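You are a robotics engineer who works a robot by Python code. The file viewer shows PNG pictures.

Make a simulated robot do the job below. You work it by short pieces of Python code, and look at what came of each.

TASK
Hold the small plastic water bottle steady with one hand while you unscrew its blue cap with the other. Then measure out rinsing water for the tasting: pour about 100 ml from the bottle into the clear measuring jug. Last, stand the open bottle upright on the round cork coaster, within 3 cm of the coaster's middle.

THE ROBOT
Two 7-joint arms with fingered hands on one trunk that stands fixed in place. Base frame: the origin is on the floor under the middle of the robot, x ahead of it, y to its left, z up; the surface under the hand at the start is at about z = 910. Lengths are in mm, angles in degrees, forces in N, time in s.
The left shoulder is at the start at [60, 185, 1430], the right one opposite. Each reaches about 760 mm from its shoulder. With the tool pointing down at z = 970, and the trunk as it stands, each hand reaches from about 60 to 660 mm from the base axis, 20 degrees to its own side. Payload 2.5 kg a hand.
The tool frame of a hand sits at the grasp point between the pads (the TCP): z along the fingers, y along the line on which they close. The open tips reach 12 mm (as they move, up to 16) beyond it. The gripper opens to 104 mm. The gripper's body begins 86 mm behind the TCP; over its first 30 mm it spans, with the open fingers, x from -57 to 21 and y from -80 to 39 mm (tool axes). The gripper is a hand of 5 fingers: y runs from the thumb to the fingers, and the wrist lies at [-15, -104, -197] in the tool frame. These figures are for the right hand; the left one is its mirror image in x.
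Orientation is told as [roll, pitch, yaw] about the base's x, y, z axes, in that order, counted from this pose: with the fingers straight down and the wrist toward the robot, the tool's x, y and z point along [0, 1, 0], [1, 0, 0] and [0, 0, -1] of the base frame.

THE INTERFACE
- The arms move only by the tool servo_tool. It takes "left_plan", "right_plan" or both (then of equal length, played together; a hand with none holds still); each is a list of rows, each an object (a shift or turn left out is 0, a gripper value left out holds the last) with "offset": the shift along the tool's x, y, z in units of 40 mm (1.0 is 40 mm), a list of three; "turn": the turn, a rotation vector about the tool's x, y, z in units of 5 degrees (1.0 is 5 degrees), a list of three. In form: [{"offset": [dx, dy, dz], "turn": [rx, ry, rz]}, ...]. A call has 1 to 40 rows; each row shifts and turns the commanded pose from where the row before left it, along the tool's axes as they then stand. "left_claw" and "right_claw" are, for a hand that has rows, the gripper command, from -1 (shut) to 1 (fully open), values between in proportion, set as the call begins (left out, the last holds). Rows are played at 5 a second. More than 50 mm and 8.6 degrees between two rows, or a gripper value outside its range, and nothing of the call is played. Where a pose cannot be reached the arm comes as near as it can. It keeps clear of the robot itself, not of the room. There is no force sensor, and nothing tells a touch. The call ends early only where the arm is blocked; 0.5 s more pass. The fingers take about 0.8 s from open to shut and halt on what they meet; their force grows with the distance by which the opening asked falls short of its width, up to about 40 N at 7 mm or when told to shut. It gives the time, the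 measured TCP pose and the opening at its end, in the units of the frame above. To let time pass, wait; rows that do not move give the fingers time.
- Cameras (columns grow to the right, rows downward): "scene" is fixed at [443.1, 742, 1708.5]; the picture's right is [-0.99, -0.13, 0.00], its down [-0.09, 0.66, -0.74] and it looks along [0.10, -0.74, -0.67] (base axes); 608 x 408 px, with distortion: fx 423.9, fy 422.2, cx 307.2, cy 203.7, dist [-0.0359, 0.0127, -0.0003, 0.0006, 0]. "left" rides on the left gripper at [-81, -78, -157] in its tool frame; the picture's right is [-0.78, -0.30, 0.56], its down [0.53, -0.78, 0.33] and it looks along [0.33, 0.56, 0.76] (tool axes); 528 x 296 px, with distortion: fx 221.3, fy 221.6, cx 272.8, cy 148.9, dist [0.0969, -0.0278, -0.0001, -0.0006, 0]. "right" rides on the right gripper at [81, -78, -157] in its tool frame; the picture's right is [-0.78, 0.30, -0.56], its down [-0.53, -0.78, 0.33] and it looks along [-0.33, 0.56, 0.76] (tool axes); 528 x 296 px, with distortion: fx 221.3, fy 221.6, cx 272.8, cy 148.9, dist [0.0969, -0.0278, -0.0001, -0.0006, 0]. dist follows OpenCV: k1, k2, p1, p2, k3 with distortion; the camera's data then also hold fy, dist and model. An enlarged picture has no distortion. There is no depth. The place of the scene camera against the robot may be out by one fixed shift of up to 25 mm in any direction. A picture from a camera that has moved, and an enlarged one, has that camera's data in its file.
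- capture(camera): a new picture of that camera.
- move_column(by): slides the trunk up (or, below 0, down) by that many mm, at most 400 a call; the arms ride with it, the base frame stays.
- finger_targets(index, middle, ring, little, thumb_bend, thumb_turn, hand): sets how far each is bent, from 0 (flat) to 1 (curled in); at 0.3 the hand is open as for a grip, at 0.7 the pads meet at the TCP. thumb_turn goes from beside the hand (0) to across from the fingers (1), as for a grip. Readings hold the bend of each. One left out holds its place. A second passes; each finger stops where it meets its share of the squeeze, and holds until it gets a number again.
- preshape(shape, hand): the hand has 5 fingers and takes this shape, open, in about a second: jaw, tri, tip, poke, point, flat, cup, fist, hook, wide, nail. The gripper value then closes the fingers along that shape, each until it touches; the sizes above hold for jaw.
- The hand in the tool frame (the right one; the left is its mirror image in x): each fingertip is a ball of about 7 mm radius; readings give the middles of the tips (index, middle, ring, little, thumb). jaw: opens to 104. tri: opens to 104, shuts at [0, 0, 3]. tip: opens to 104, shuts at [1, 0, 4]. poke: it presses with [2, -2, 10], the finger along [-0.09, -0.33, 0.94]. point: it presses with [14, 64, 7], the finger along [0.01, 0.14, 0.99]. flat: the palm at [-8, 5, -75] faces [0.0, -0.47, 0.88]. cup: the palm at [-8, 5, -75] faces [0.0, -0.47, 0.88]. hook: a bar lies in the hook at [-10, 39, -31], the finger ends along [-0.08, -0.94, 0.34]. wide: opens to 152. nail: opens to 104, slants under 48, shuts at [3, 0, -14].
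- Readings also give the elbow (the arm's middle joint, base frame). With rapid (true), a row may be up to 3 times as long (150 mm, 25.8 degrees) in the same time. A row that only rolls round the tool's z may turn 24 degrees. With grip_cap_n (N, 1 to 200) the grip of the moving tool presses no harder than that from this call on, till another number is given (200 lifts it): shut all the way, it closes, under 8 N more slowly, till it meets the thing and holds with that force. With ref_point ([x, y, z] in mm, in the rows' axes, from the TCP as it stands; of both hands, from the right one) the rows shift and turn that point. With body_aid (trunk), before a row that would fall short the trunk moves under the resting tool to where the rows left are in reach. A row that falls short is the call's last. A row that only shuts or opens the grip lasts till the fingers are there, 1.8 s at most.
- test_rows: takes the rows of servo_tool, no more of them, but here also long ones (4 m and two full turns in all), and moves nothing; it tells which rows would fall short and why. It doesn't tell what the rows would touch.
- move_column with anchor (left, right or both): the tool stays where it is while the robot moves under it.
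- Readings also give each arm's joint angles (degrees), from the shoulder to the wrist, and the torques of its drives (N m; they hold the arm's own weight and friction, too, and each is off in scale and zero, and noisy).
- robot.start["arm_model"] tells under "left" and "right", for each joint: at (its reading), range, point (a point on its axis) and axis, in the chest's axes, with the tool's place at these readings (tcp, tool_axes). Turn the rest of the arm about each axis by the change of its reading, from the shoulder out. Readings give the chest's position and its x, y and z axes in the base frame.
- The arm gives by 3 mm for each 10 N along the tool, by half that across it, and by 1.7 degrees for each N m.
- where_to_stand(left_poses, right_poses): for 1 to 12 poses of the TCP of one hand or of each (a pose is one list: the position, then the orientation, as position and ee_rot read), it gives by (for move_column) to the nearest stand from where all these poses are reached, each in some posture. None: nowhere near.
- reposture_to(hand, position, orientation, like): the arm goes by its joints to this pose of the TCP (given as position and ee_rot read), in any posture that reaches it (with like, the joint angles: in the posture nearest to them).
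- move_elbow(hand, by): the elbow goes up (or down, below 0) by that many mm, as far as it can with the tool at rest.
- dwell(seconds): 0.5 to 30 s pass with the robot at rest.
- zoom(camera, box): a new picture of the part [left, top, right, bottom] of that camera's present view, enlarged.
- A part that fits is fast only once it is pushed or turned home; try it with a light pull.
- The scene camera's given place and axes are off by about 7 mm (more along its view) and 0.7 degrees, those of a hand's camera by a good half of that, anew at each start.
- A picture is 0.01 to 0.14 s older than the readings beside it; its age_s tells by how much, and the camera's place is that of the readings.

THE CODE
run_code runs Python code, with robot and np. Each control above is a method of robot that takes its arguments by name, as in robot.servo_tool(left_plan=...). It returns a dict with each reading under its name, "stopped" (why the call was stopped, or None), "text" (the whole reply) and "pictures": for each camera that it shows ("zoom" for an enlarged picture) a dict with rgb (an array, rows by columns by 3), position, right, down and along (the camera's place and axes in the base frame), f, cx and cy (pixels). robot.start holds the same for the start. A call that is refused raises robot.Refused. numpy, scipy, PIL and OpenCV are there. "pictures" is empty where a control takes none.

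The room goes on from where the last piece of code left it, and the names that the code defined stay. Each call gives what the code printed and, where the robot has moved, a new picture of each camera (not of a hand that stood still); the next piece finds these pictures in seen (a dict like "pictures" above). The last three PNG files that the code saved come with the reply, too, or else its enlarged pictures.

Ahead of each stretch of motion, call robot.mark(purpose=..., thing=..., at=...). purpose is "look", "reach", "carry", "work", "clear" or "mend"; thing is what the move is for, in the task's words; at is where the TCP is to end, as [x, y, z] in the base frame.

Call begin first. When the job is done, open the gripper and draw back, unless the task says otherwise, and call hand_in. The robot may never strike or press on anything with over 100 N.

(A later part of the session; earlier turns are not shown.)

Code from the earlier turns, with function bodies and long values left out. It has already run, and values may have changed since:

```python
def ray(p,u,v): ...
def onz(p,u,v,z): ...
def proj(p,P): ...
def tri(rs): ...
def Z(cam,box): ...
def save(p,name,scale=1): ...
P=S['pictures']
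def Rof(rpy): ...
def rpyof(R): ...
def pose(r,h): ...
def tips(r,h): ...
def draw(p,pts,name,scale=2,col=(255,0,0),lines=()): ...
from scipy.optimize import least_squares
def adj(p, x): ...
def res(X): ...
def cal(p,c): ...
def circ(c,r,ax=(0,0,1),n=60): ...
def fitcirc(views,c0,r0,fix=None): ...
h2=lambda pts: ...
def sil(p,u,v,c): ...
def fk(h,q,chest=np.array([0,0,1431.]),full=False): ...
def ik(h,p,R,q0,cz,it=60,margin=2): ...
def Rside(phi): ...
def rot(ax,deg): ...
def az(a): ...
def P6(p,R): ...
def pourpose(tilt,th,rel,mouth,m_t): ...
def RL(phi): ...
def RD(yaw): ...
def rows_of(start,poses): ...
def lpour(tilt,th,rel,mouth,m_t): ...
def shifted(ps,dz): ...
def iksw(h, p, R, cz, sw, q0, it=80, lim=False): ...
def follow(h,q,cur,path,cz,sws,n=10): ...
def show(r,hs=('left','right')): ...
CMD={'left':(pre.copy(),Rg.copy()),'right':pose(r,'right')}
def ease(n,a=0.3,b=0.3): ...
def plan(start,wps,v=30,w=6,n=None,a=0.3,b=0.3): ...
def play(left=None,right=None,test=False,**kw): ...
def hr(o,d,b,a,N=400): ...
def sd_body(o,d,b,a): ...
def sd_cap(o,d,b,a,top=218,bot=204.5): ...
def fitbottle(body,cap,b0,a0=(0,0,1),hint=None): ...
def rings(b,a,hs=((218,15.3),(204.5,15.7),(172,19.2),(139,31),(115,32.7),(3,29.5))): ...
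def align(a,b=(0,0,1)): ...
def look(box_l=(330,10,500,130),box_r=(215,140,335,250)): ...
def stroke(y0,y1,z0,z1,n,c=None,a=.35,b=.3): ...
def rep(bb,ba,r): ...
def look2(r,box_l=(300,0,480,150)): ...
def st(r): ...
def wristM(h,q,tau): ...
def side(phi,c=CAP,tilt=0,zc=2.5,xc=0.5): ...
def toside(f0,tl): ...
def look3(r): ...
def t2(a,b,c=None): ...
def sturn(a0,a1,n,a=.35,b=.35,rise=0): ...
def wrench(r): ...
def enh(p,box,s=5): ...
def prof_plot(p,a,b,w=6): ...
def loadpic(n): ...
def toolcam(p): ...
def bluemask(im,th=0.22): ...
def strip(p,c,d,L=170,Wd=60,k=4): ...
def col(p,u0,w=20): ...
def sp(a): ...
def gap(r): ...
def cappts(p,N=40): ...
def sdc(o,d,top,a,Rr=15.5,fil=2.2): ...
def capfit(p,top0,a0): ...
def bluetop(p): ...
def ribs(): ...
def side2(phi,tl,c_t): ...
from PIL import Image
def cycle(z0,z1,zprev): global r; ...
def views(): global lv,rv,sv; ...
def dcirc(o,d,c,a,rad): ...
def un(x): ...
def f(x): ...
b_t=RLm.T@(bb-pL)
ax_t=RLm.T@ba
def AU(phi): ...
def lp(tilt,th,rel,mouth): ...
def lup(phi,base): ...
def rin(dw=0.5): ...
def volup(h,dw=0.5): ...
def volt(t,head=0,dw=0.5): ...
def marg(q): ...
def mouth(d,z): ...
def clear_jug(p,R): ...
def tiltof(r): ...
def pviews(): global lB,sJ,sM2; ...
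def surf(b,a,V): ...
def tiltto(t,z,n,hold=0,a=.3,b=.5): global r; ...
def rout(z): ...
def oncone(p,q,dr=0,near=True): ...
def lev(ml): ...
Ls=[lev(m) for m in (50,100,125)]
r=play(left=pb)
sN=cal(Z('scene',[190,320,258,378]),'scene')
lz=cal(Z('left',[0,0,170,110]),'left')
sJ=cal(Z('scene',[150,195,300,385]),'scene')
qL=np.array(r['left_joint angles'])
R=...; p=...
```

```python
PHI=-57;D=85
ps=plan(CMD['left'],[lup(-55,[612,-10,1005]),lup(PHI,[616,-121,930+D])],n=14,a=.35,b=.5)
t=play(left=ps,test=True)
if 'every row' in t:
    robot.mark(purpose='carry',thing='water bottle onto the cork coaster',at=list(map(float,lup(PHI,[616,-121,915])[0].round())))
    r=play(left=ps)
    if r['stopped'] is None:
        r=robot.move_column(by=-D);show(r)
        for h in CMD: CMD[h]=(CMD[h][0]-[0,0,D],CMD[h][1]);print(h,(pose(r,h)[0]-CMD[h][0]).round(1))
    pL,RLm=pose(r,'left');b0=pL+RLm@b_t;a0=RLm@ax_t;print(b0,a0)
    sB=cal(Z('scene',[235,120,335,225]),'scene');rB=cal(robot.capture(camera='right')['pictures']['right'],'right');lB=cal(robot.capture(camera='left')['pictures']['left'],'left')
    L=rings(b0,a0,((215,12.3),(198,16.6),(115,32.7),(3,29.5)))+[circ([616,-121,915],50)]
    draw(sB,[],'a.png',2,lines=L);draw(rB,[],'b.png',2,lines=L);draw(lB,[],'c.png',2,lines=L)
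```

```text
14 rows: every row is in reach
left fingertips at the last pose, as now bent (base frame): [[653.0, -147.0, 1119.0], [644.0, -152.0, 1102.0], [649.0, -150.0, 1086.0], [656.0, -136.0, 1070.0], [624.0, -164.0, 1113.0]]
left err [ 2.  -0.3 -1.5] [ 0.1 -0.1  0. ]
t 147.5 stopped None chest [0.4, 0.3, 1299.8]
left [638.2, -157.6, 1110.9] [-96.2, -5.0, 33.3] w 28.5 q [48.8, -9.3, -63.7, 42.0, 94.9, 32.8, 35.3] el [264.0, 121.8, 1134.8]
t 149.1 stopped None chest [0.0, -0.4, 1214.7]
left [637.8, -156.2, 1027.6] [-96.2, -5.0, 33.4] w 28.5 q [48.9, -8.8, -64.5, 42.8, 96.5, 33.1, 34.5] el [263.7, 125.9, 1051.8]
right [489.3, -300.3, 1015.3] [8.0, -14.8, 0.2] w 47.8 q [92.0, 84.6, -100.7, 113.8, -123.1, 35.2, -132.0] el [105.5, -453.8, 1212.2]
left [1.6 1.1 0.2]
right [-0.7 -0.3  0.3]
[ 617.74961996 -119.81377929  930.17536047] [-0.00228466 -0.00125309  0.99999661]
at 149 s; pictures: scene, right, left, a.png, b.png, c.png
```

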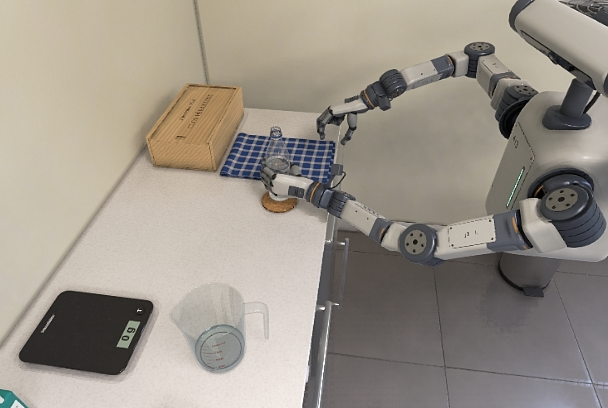

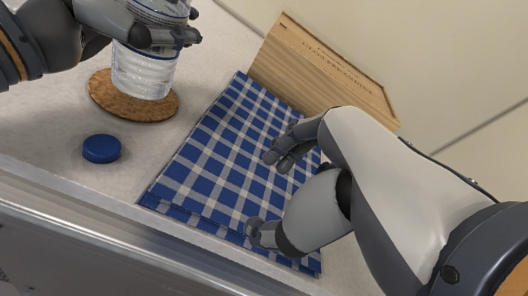

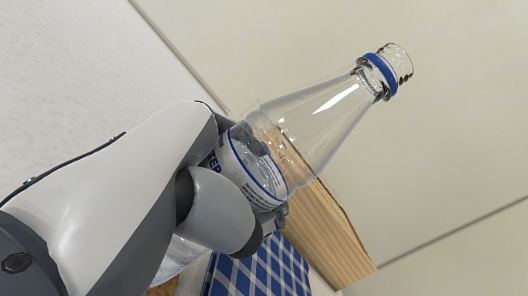

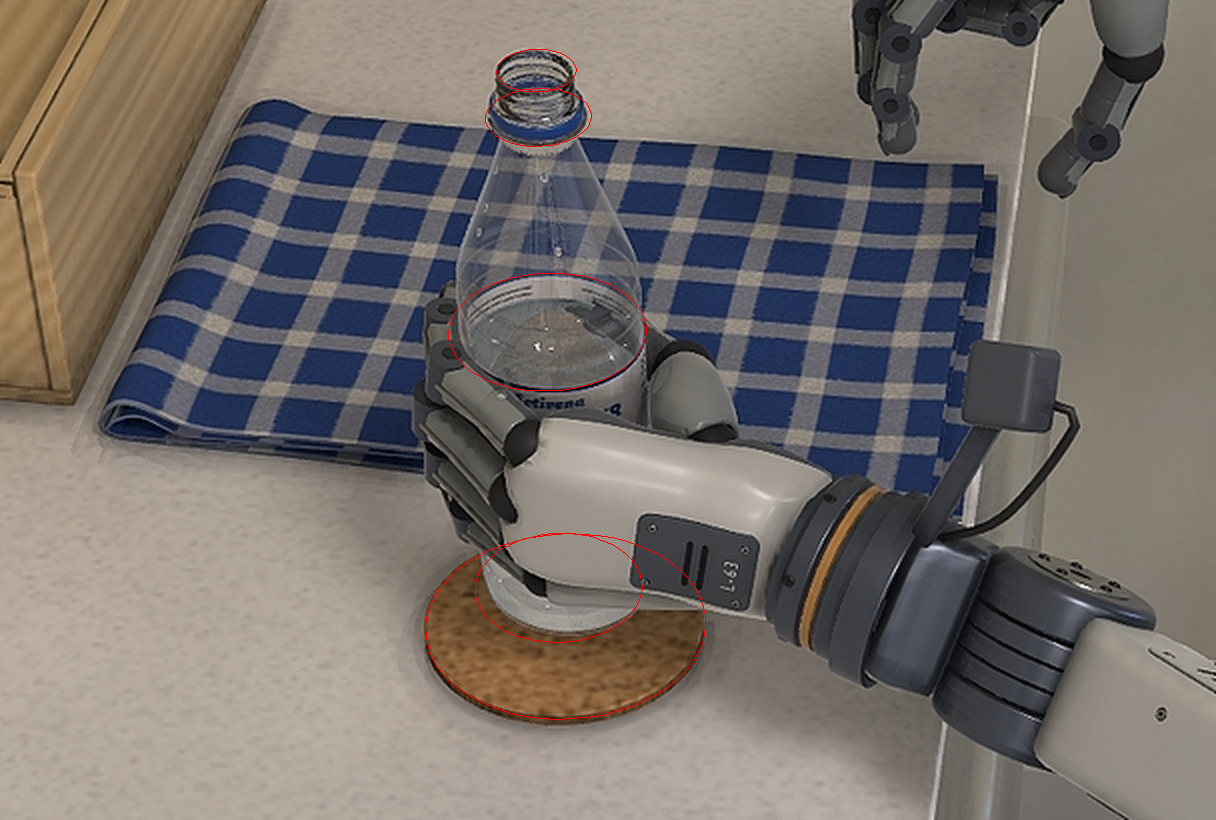

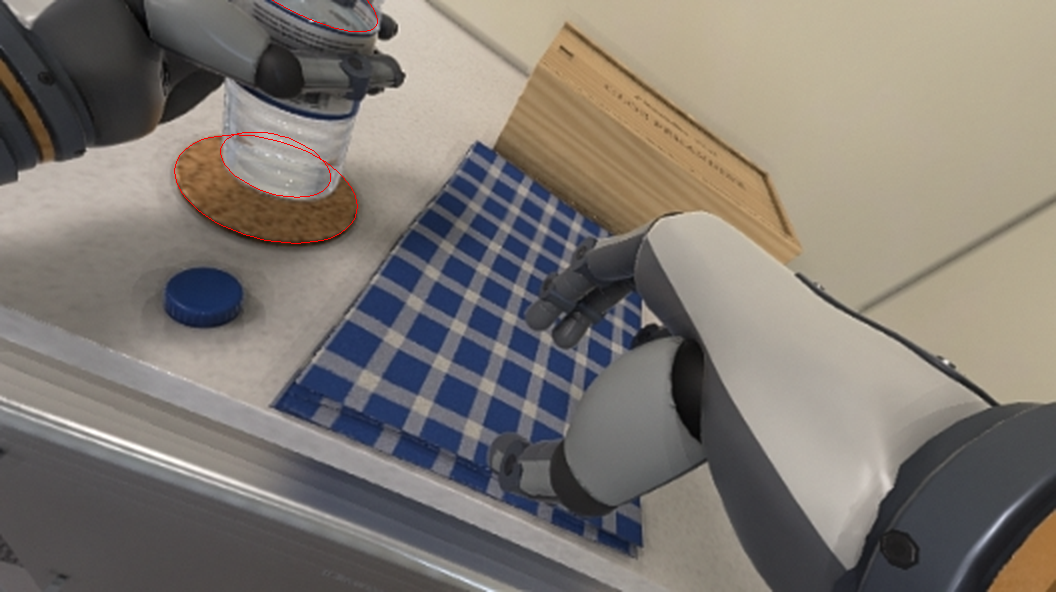

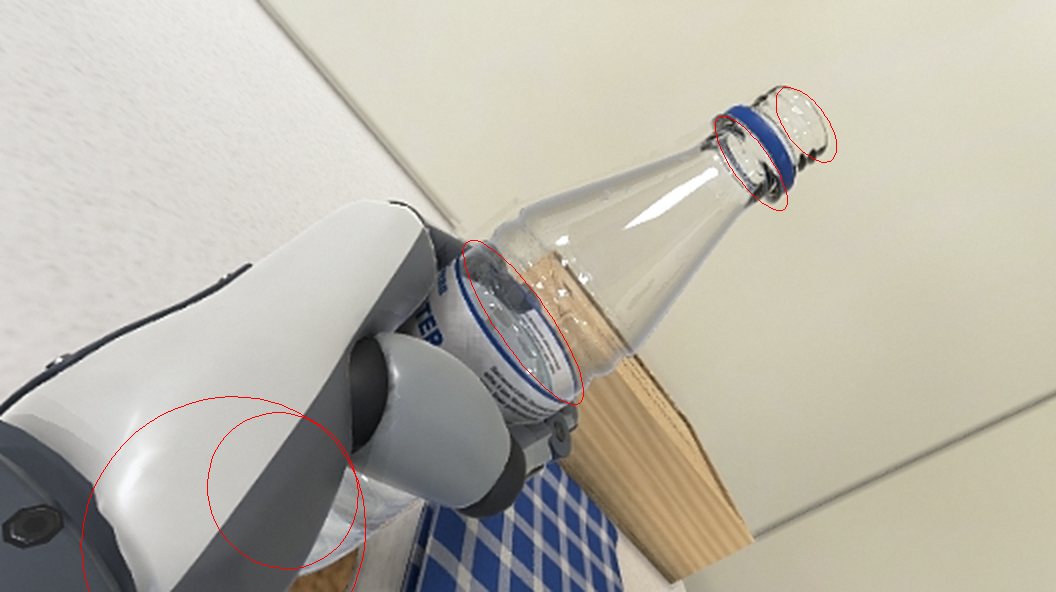

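```python
rz=cal(Z('right',[60,0,230,130]),'right');save(rz,'a.png',2);save(sB,'b.png',2)
```

```text
at 149 s; pictures: a.png, b.png
```

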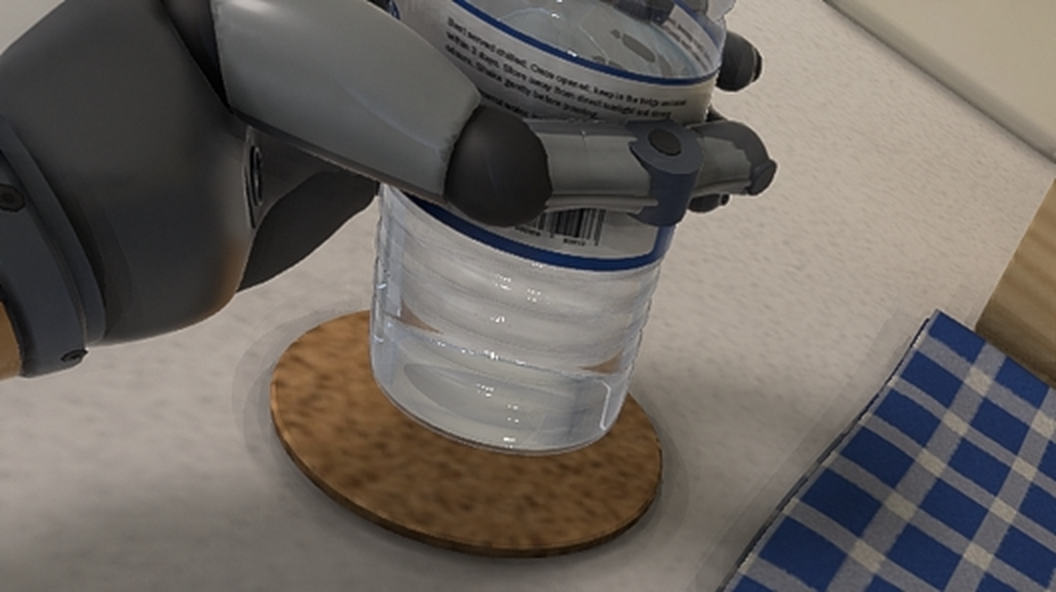

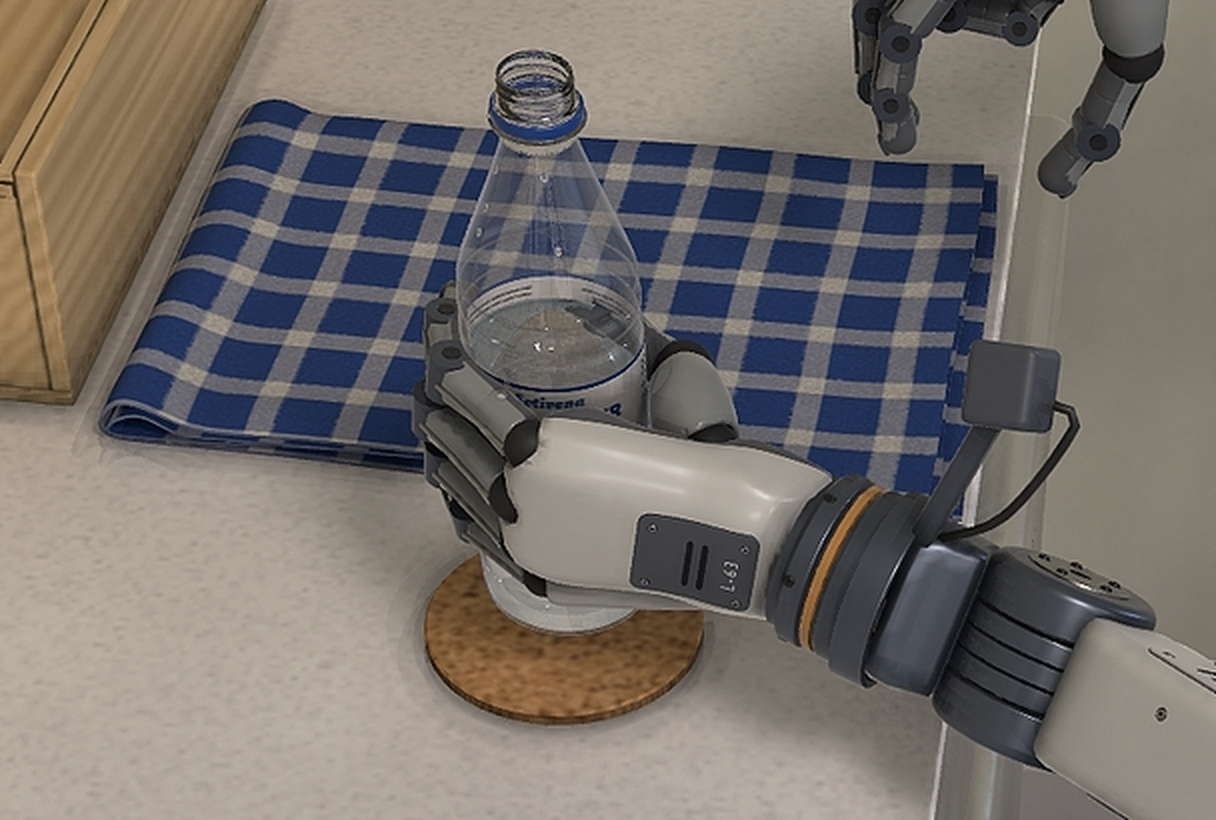

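```python
body=[(sB,h2([(456,275),(640,275),(468,235),(624,235),(490,170),(594,170),(483,560),(490,592),(520,621),(565,633),(610,628),(648,390)])),
      (rz,h2([(370,340),(374,270),(380,200),(372,372),(400,411),(450,440),(520,455),(580,450),(618,420),(640,340),(662,265),(714,95)]))]
rb=[ray(p,u,v) for p,pts in body for u,v in pts]
fl=[ray(sB,*q) for q in h2([(488,115),(588,115),(538,145)])];mo=[ray(sB,*q) for q in h2([(496,70),(574,70),(535,50)])]
fl+=[ray(lB,*q) for q in h2([(713,125),(775,203)])];mo+=[ray(lB,*q) for q in h2([(782,86),(815,104),(829,140)])]
def un(x):
    a=a0+np.array([x[3]-10,x[4]-10,0])/100;return x[:3],a/np.linalg.norm(a)
def f(x):
    b,a=un(x);return [sd_body(o,d,b,a)+0.5 for o,d in rb]+[dcirc(o,d,b+198*a,a,16.2) for o,d in fl]+[dcirc(o,d,b+214.7*a,a,12.3) for o,d in mo]
s=least_squares(f,[*b0,10,10],loss='soft_l1',diff_step=1e-4);bb,ba=un(s.x);print(np.round(s.fun,1));rep(bb,ba,r)
co=[ray(sB,*q) for q in h2([(425,625),(440,675),(500,708),(560,718),(640,700),(690,665),(450,577)])]+[ray(rz,*q) for q in h2([(272,395),(290,345),(340,318),(300,455),(400,520),(520,551),(620,530),(662,470),(645,415)])]
s=least_squares(lambda x:[dcirc(o,d,x[:3],[0,0,1],x[3]) for o,d in co],[616,-121,915,50],diff_step=1e-4,loss='soft_l1');print(s.x.round(1),s.fun.round(1));CO=s.x
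L=rings(bb,ba,((215,12.3),(198,16.6),(115,32.4),(106,31.9),(3,29.5)))+[circ(CO[:3],CO[3])]
draw(sB,[],'a.png',2,lines=L);draw(rz,[],'b.png',2,lines=L)
```

```text
[-0.3 -1.4 -1.3 -2.7 -0.5 -0.7 -0.9 -0.2 -0.5 -0.2  1.  -1.7 -0.9 -0.8
 -1.1  0.7  0.6 -0.1 -1.  -0.1 -0.2 -0.7 -0.1  1.5  0.6  0.   1.   0.3
  0.8  0.4  0.5  0.4  0.1  0.1  0.8]
base [ 613.6 -125.6  930.2] axis [0.021 0.032 0.999] tilt 2.2 top [ 618.2 -118.7 1148.1]
in tool: base [ 91.9 -11.8 -49.1] axis [-0.988  0.122  0.093] h88 [  5.   -1.1 -41. ]
[ 616.7 -121.5  914.8   49.8] [0.1 0.9 0.4 0.1 0.4 0.6 0.4 0.1 0.5 0.1 0.6 1.2 0.6 0.6 0.1 0.2]
at 149 s; pictures: a.png, b.png
```

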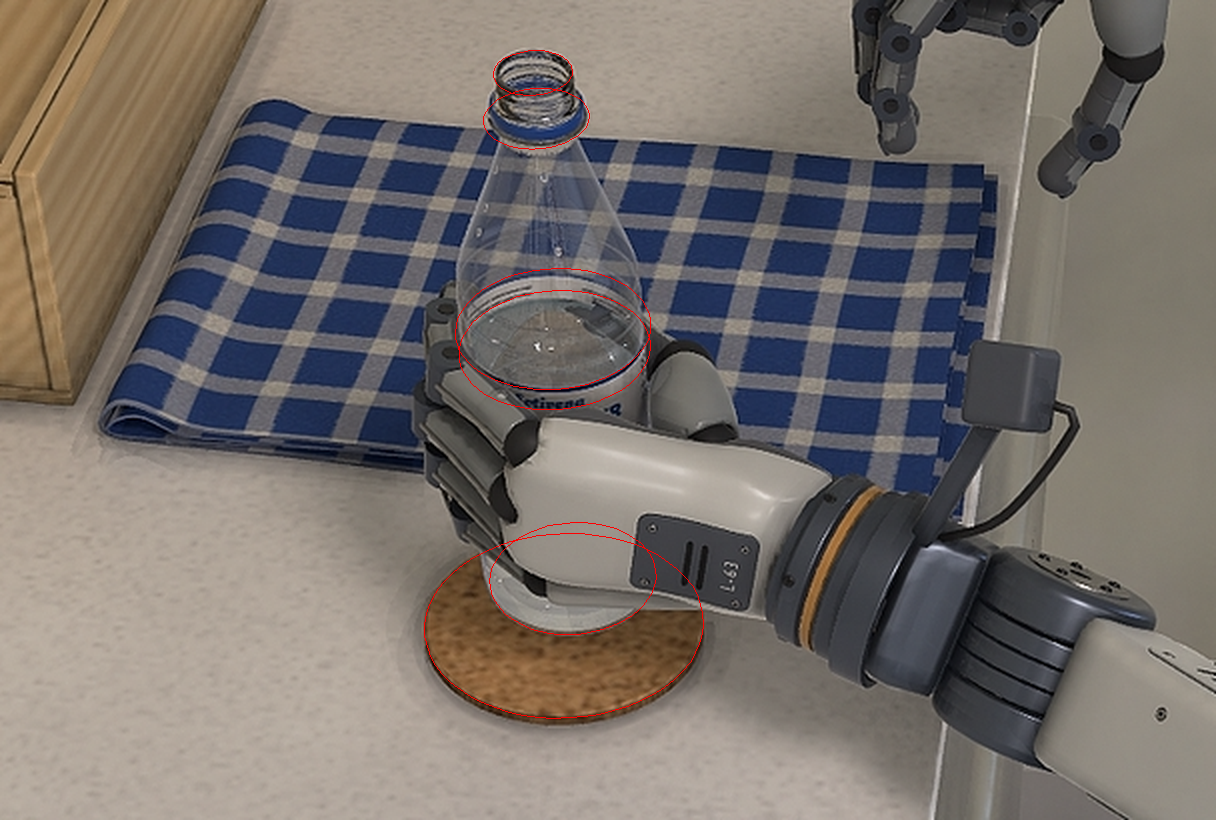

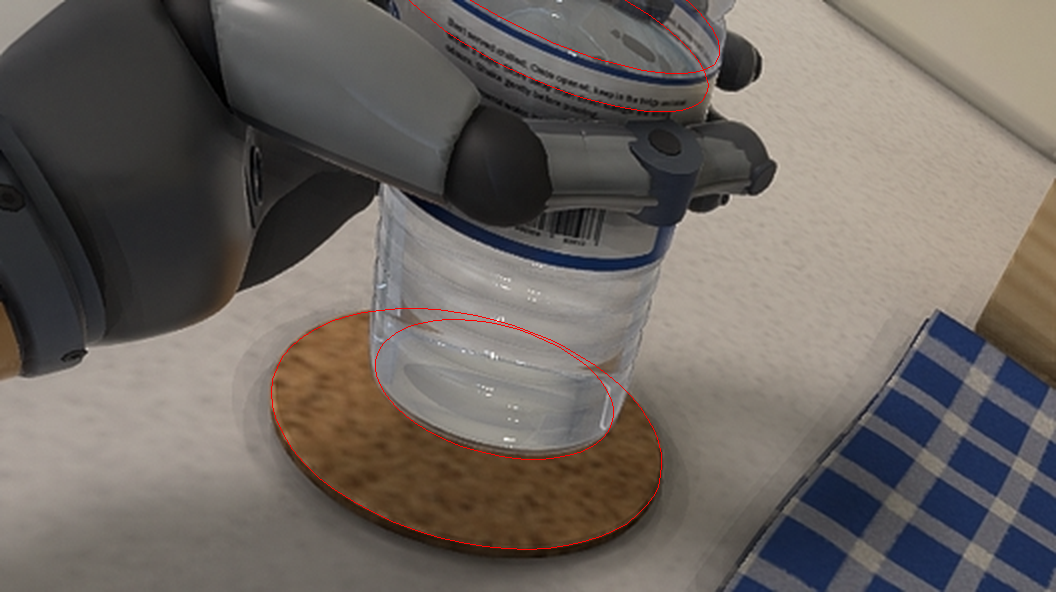

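```python
pc,Rc=CMD['left']
aa=np.array([0.85*ba[0],0.85*ba[1],1]);aa/=np.linalg.norm(aa);Q=align(aa)
tgt=np.array([616.5,-121.5,914.3])
pe=tgt+Q@(pc-bb);Re=Q@Rc
ps=plan(CMD['left'],[(pe+[0,0,6],Re),(pe,Re)],n=7,a=.3,b=.6)
t=play(left=ps,test=True)
if 'every row' in t:
    robot.mark(purpose='carry',thing='water bottle onto the cork coaster',at=list(map(float,pe.round())))
    tq0=np.array(r['left_joint torques'])
    r=play(left=ps);print(np.array(r['left_joint torques'])-tq0)
    sB=cal(Z('scene',[235,120,335,225]),'scene');rz=cal(Z('right',[60,0,230,130]),'right')
    L=rings(np.array([616.5,-121.5,914.8]),np.array([0,0,1.]),((215,12.3),(198,16.3),(115,32),(3,29.5)))
    draw(sB,[],'a.png',2,lines=L);draw(rz,[],'b.png',2,lines=L);save(rz,'c.png',2)
```

```text
7 rows: every row is in reach
left fingertips at the last pose, as now bent (base frame): [[655.0, -146.0, 1018.0], [646.0, -151.0, 1001.0], [652.0, -148.0, 985.0], [659.0, -133.0, 970.0], [625.0, -163.0, 1011.0]]
left err [ 0.9 -0.1  1.2] [0.2 0.2 0. ]
t 150.5 stopped None chest [-0.3, -0.7, 1216.4]
left [638.3, -155.9, 1012.2] [-95.2, -6.5, 33.2] w 28.5 q [53.3, -9.3, -78.4, 36.2, 101.8, 38.5, 43.0] el [271.9, 121.2, 1063.7]
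[-0.6   0.11  0.31 -1.79  0.31 -0.24 -0.12]
at 151 s; pictures: scene, left, a.png, b.png, c.png
```

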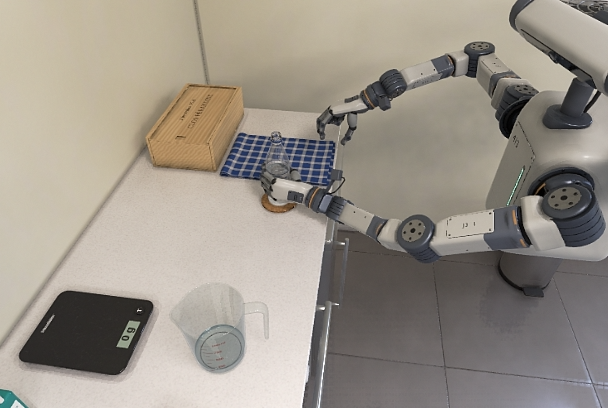

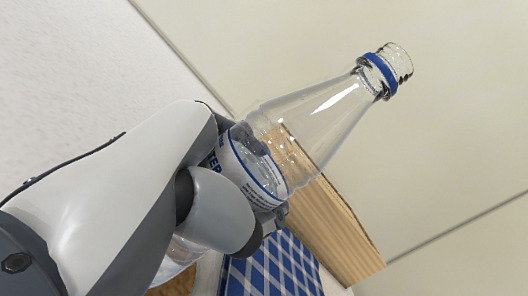

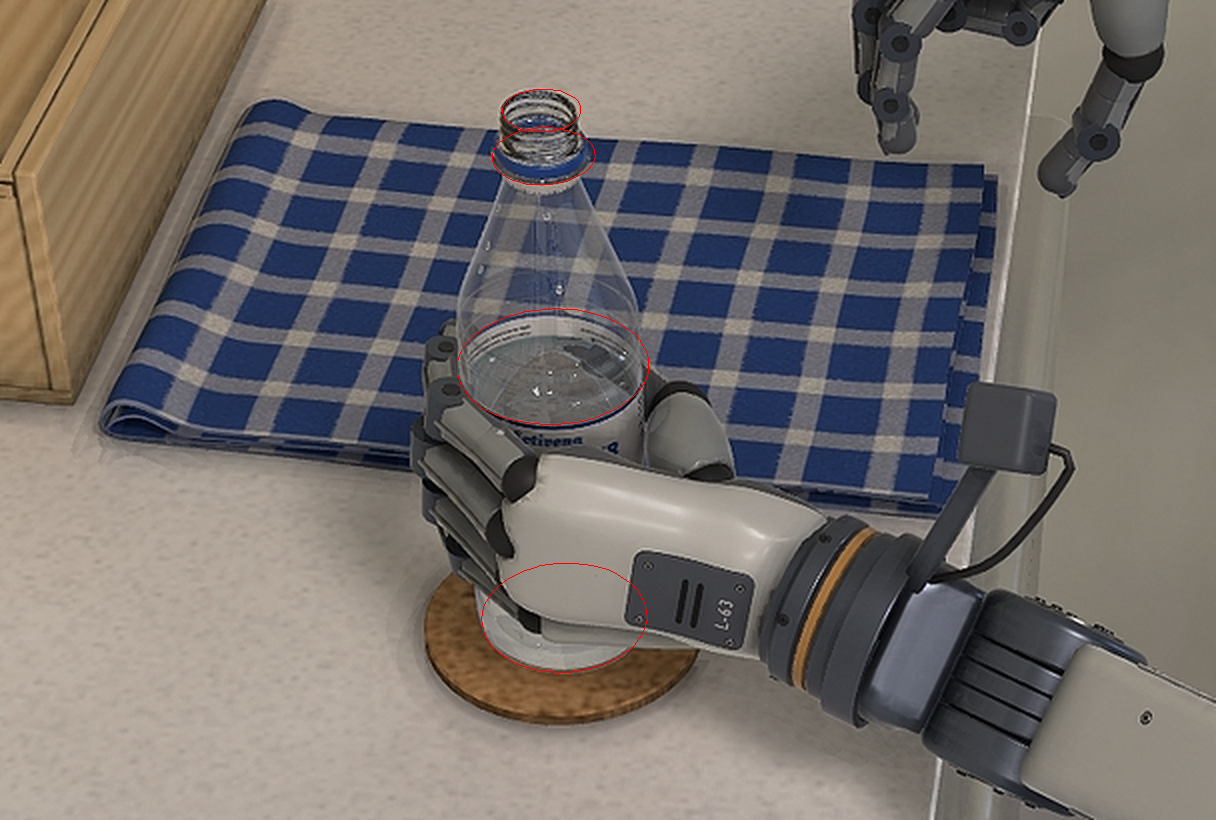

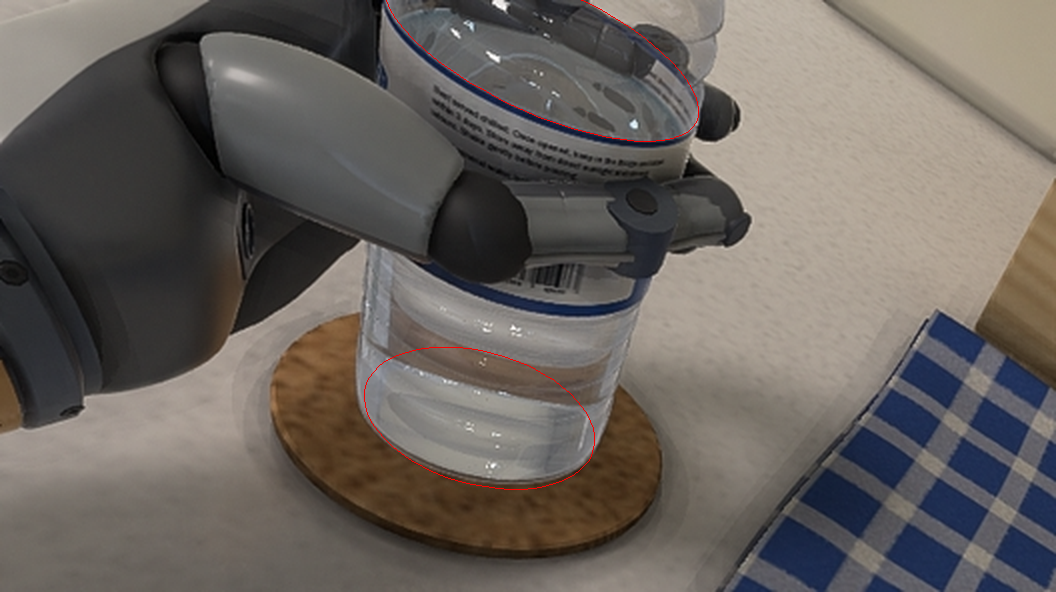

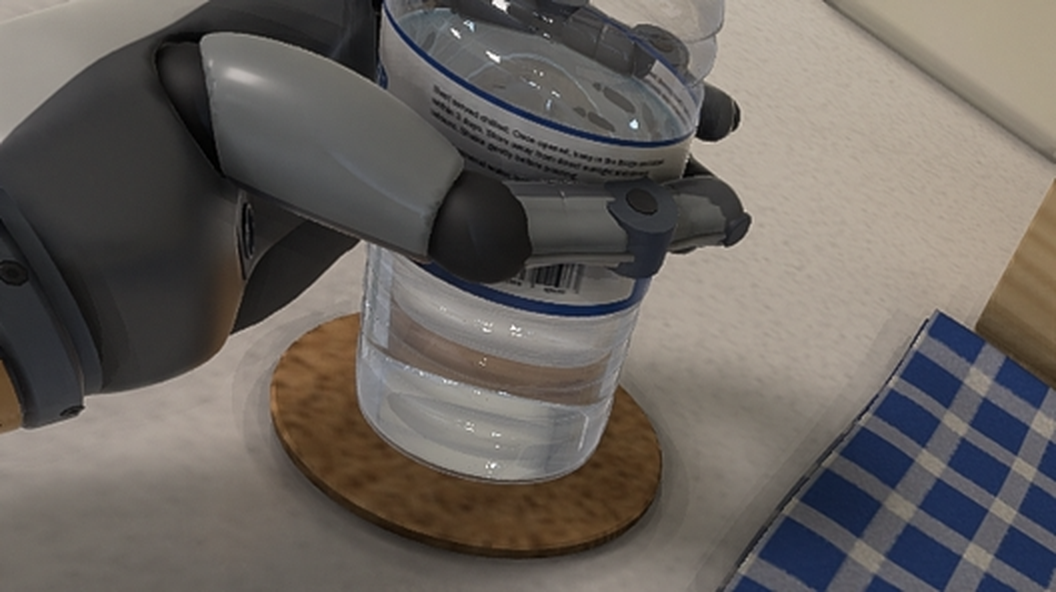

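```python
pc,Rc=CMD['left']
r=play(left=[(pc-[0,0,1.5],Rc)]);print(np.array(r['left_joint torques'])-tq0)
back=-az(PHI)
robot.mark(purpose='clear',thing='water bottle',at=[530,10,1070])
pc=CMD['left'][0]
r=play(left=[(pc,Rc),(pc+back*1,Rc),(pc+back*3,Rc),(pc+back*6,Rc)],left_claw=1);st(r)
sB=cal(Z('scene',[235,120,335,225]),'scene');rz=cal(Z('right',[60,0,230,130]),'right')
draw(sB,tips(r,'left'),'a.png',2,lines=L);draw(rz,[],'b.png',2,lines=L)
pL,RLm=pose(r,'left');print([(RLm.T@(np.array([616.5,-121.5,z])-pL)).round(1) for z in (960,1000,1030)])
```

```text
left err [0.9 0.5 1.5] [ 0.2  0.5 -0. ]
t 151.2 stopped None chest [-0.6, -0.5, 1216.3]
left [638.3, -155.3, 1011.0] [-95.0, -6.3, 33.1] w 28.7 q [53.5, -9.8, -78.4, 35.3, 101.5, 38.2, 43.5] el [272.6, 119.0, 1063.6]
[-3.08  1.48 -0.13 -2.09  0.5  -0.73 -0.2 ]
left err [ 1.2 -0.7  0.6] [0.  0.1 0.1]
t 153.4 stopped None chest [-0.3, -0.7, 1216.3]
left [635.3, -151.5, 1010.1] [-95.4, -6.5, 33.3] w 103.6 q [52.5, -8.0, -77.9, 38.3, 101.7, 38.7, 42.1] el [273.4, 127.3, 1062.5]
 Rtips [[8.0, 30.2, 4.5], [-8.2, 29.8, 3.8], [0.1, -31.6, 3.0]] 
 Ltips [[-6.5, 58.2, 2.2], [11.6, 59.5, 4.1], [27.8, 58.9, 0.2], [43.5, 56.2, -18.9], [-1.1, -60.2, 1.7]] 103.6 [635.3, -151.5, 1010.1] [-95.4, -6.5, 33.3] 
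 tq [5.49, -0.78, 4.29, -0.07, -0.21, -0.49, 0.06] [10.63, -2.44, 1.69, 2.73, -0.66, 0.85, -0.07]
[array([ 46.3,  -4.9, -39.9]), array([  6.7,  -0.4, -36.2]), array([-22.9,   3. , -33.4])]
at 153 s; pictures: scene, left, a.png, b.png
```

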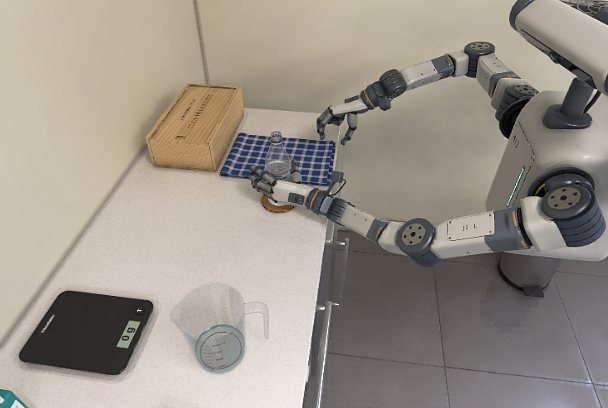

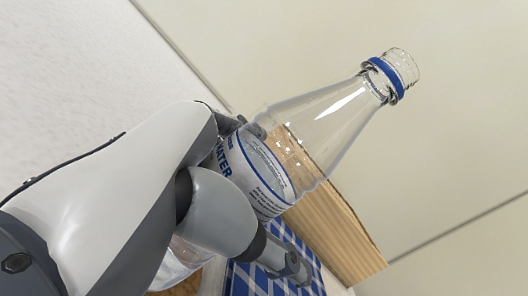

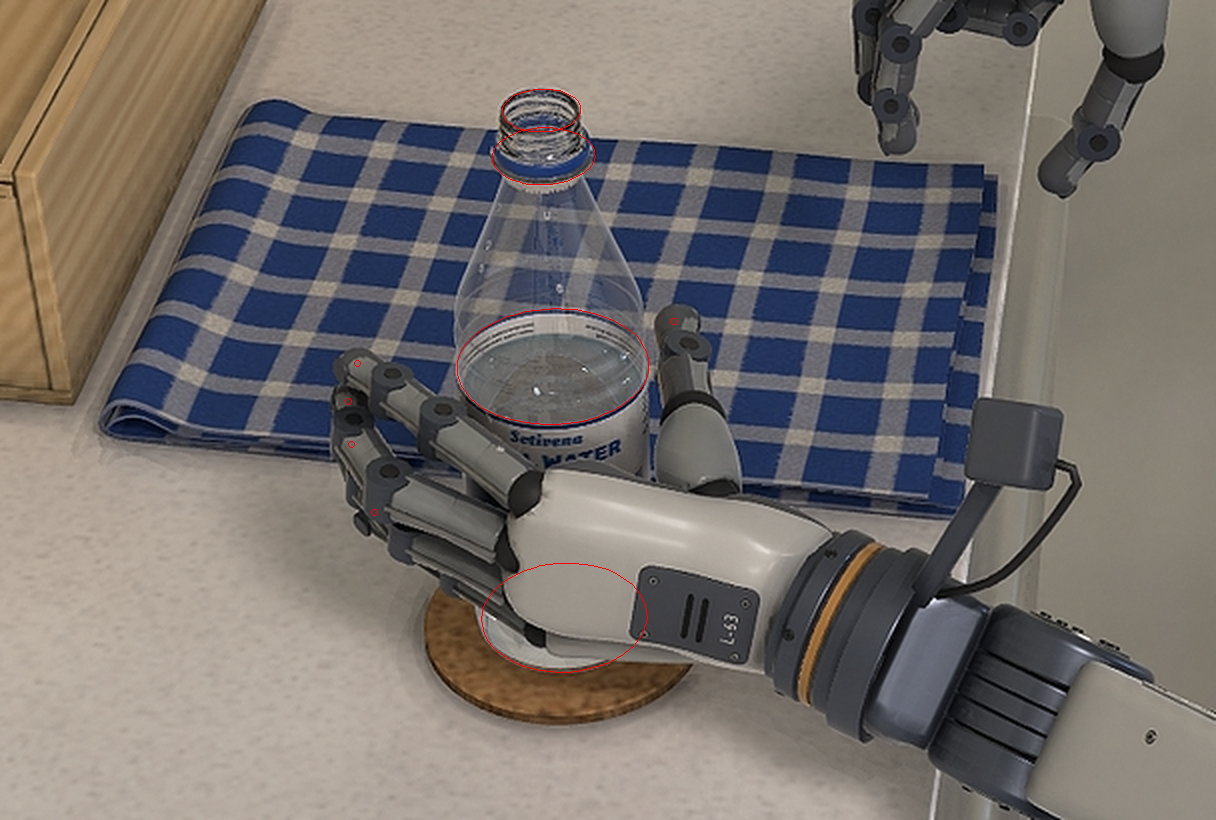

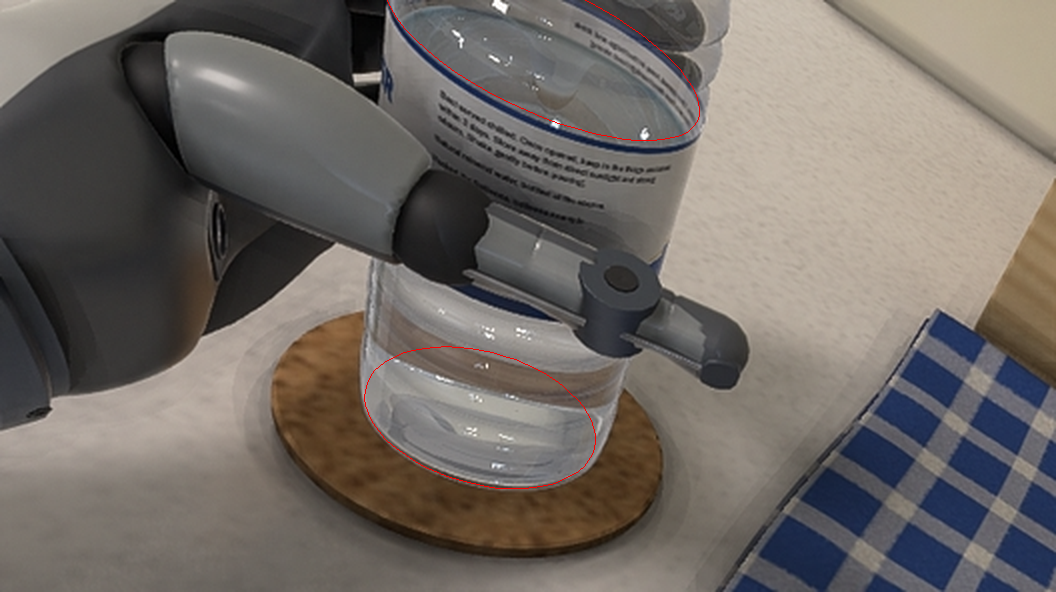

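```python
pc,Rc=CMD['left']
ps=plan(CMD['left'],[(pc+back*60+[0,0,4],Rc),(pc+back*120+[0,0,25],Rc),(np.array([525,20,1075.]),Rc)],n=11,a=.45,b=.35)
t=play(left=ps,test=True)
if 'every row' in t:
    robot.mark(purpose='clear',thing='water bottle',at=[525,20,1075])
    r=play(left=ps)
    sB=cal(Z('scene',[235,120,335,225]),'scene');sF=robot.capture(camera='scene')['pictures']['scene'];sN=cal(Z('scene',[190,320,258,378]),'scene')
    draw(sB,[],'a.png',2,lines=L)
    im=np.vstack([P['scene']['rgb'],sF['rgb']]);Image.fromarray(im).resize((im.shape[1]*2,im.shape[0]*2),Image.LANCZOS).save('b.png')
    draw(sN,[],'c.png',2,lines=Ls[1:2])
```

```text
11 rows: every row is in reach
left fingertips at the last pose, as now bent (base frame): [[575.0, 49.0, 1088.0], [579.0, 49.0, 1071.0], [579.0, 52.0, 1054.0], [570.0, 66.0, 1037.0], [477.0, -14.0, 1069.0]]
left err [ 2.6  1.4 -0.5] [0.2 0.1 0.1]
t 156.1 stopped None chest [0.5, 0.4, 1215.3]
left [527.6, 21.4, 1074.5] [-95.3, -6.6, 33.3] w 103.7 q [44.7, 42.8, -75.7, 109.7, 126.4, 46.4, 14.2] el [212.4, 351.4, 1069.8]
at 156 s; pictures: scene, left, a.png, b.png, c.png
```

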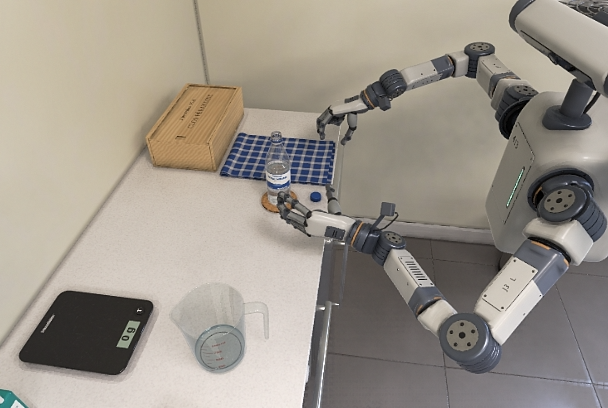

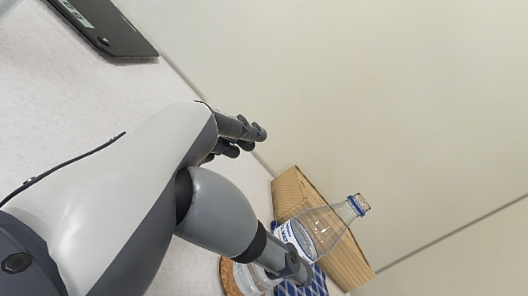

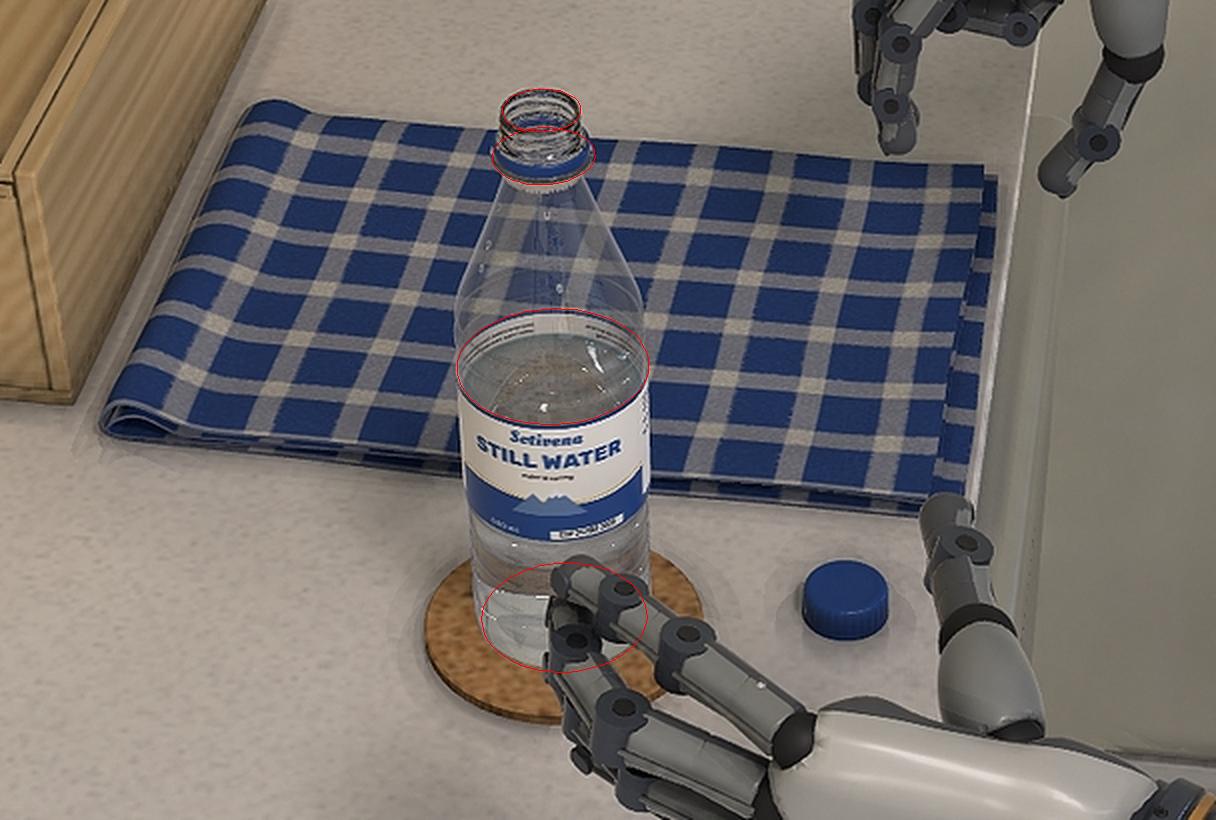

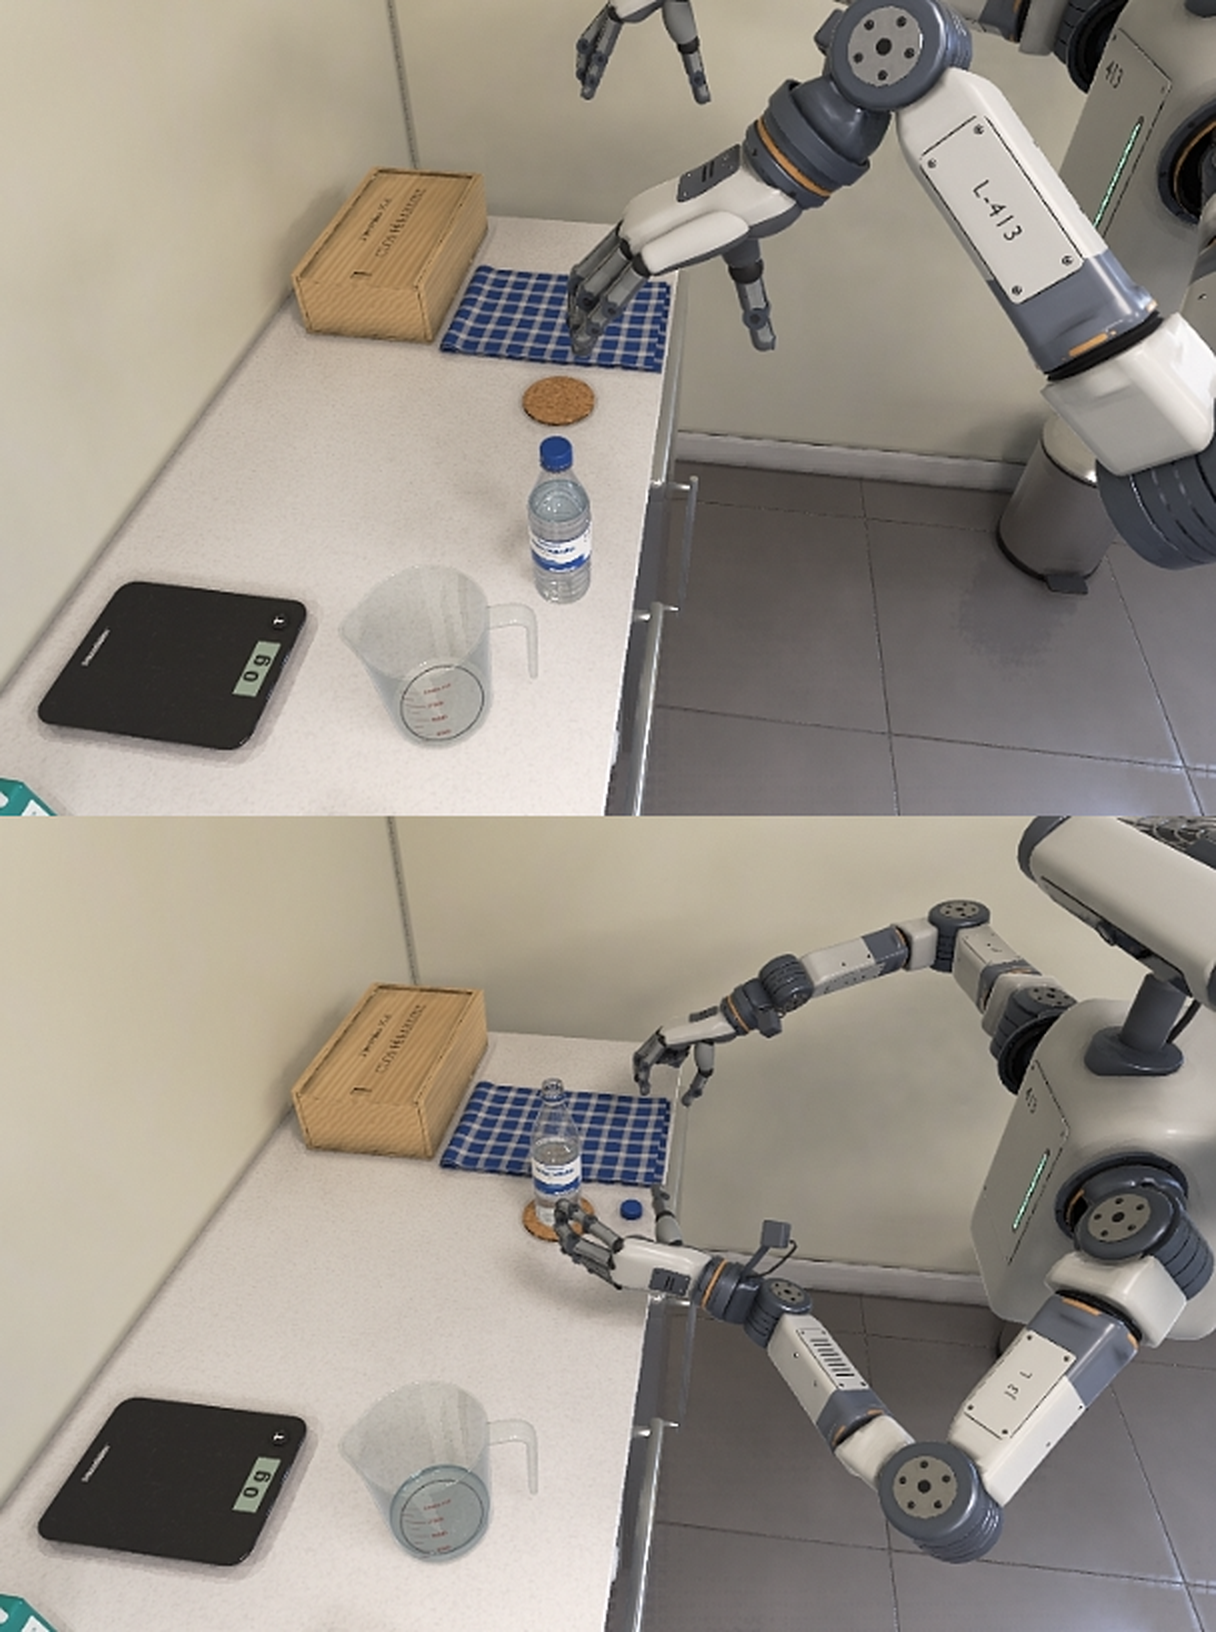

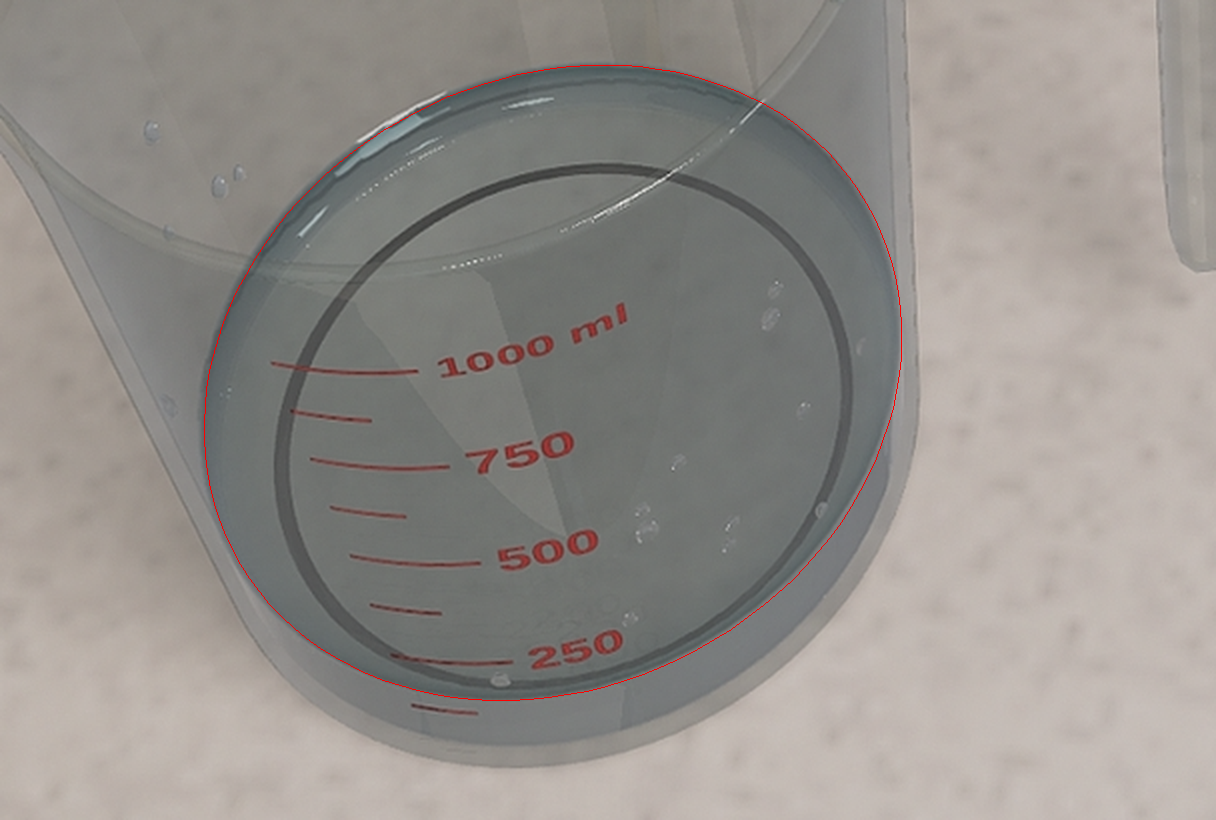

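Request:
hand_in()

```text
Handed in.
```

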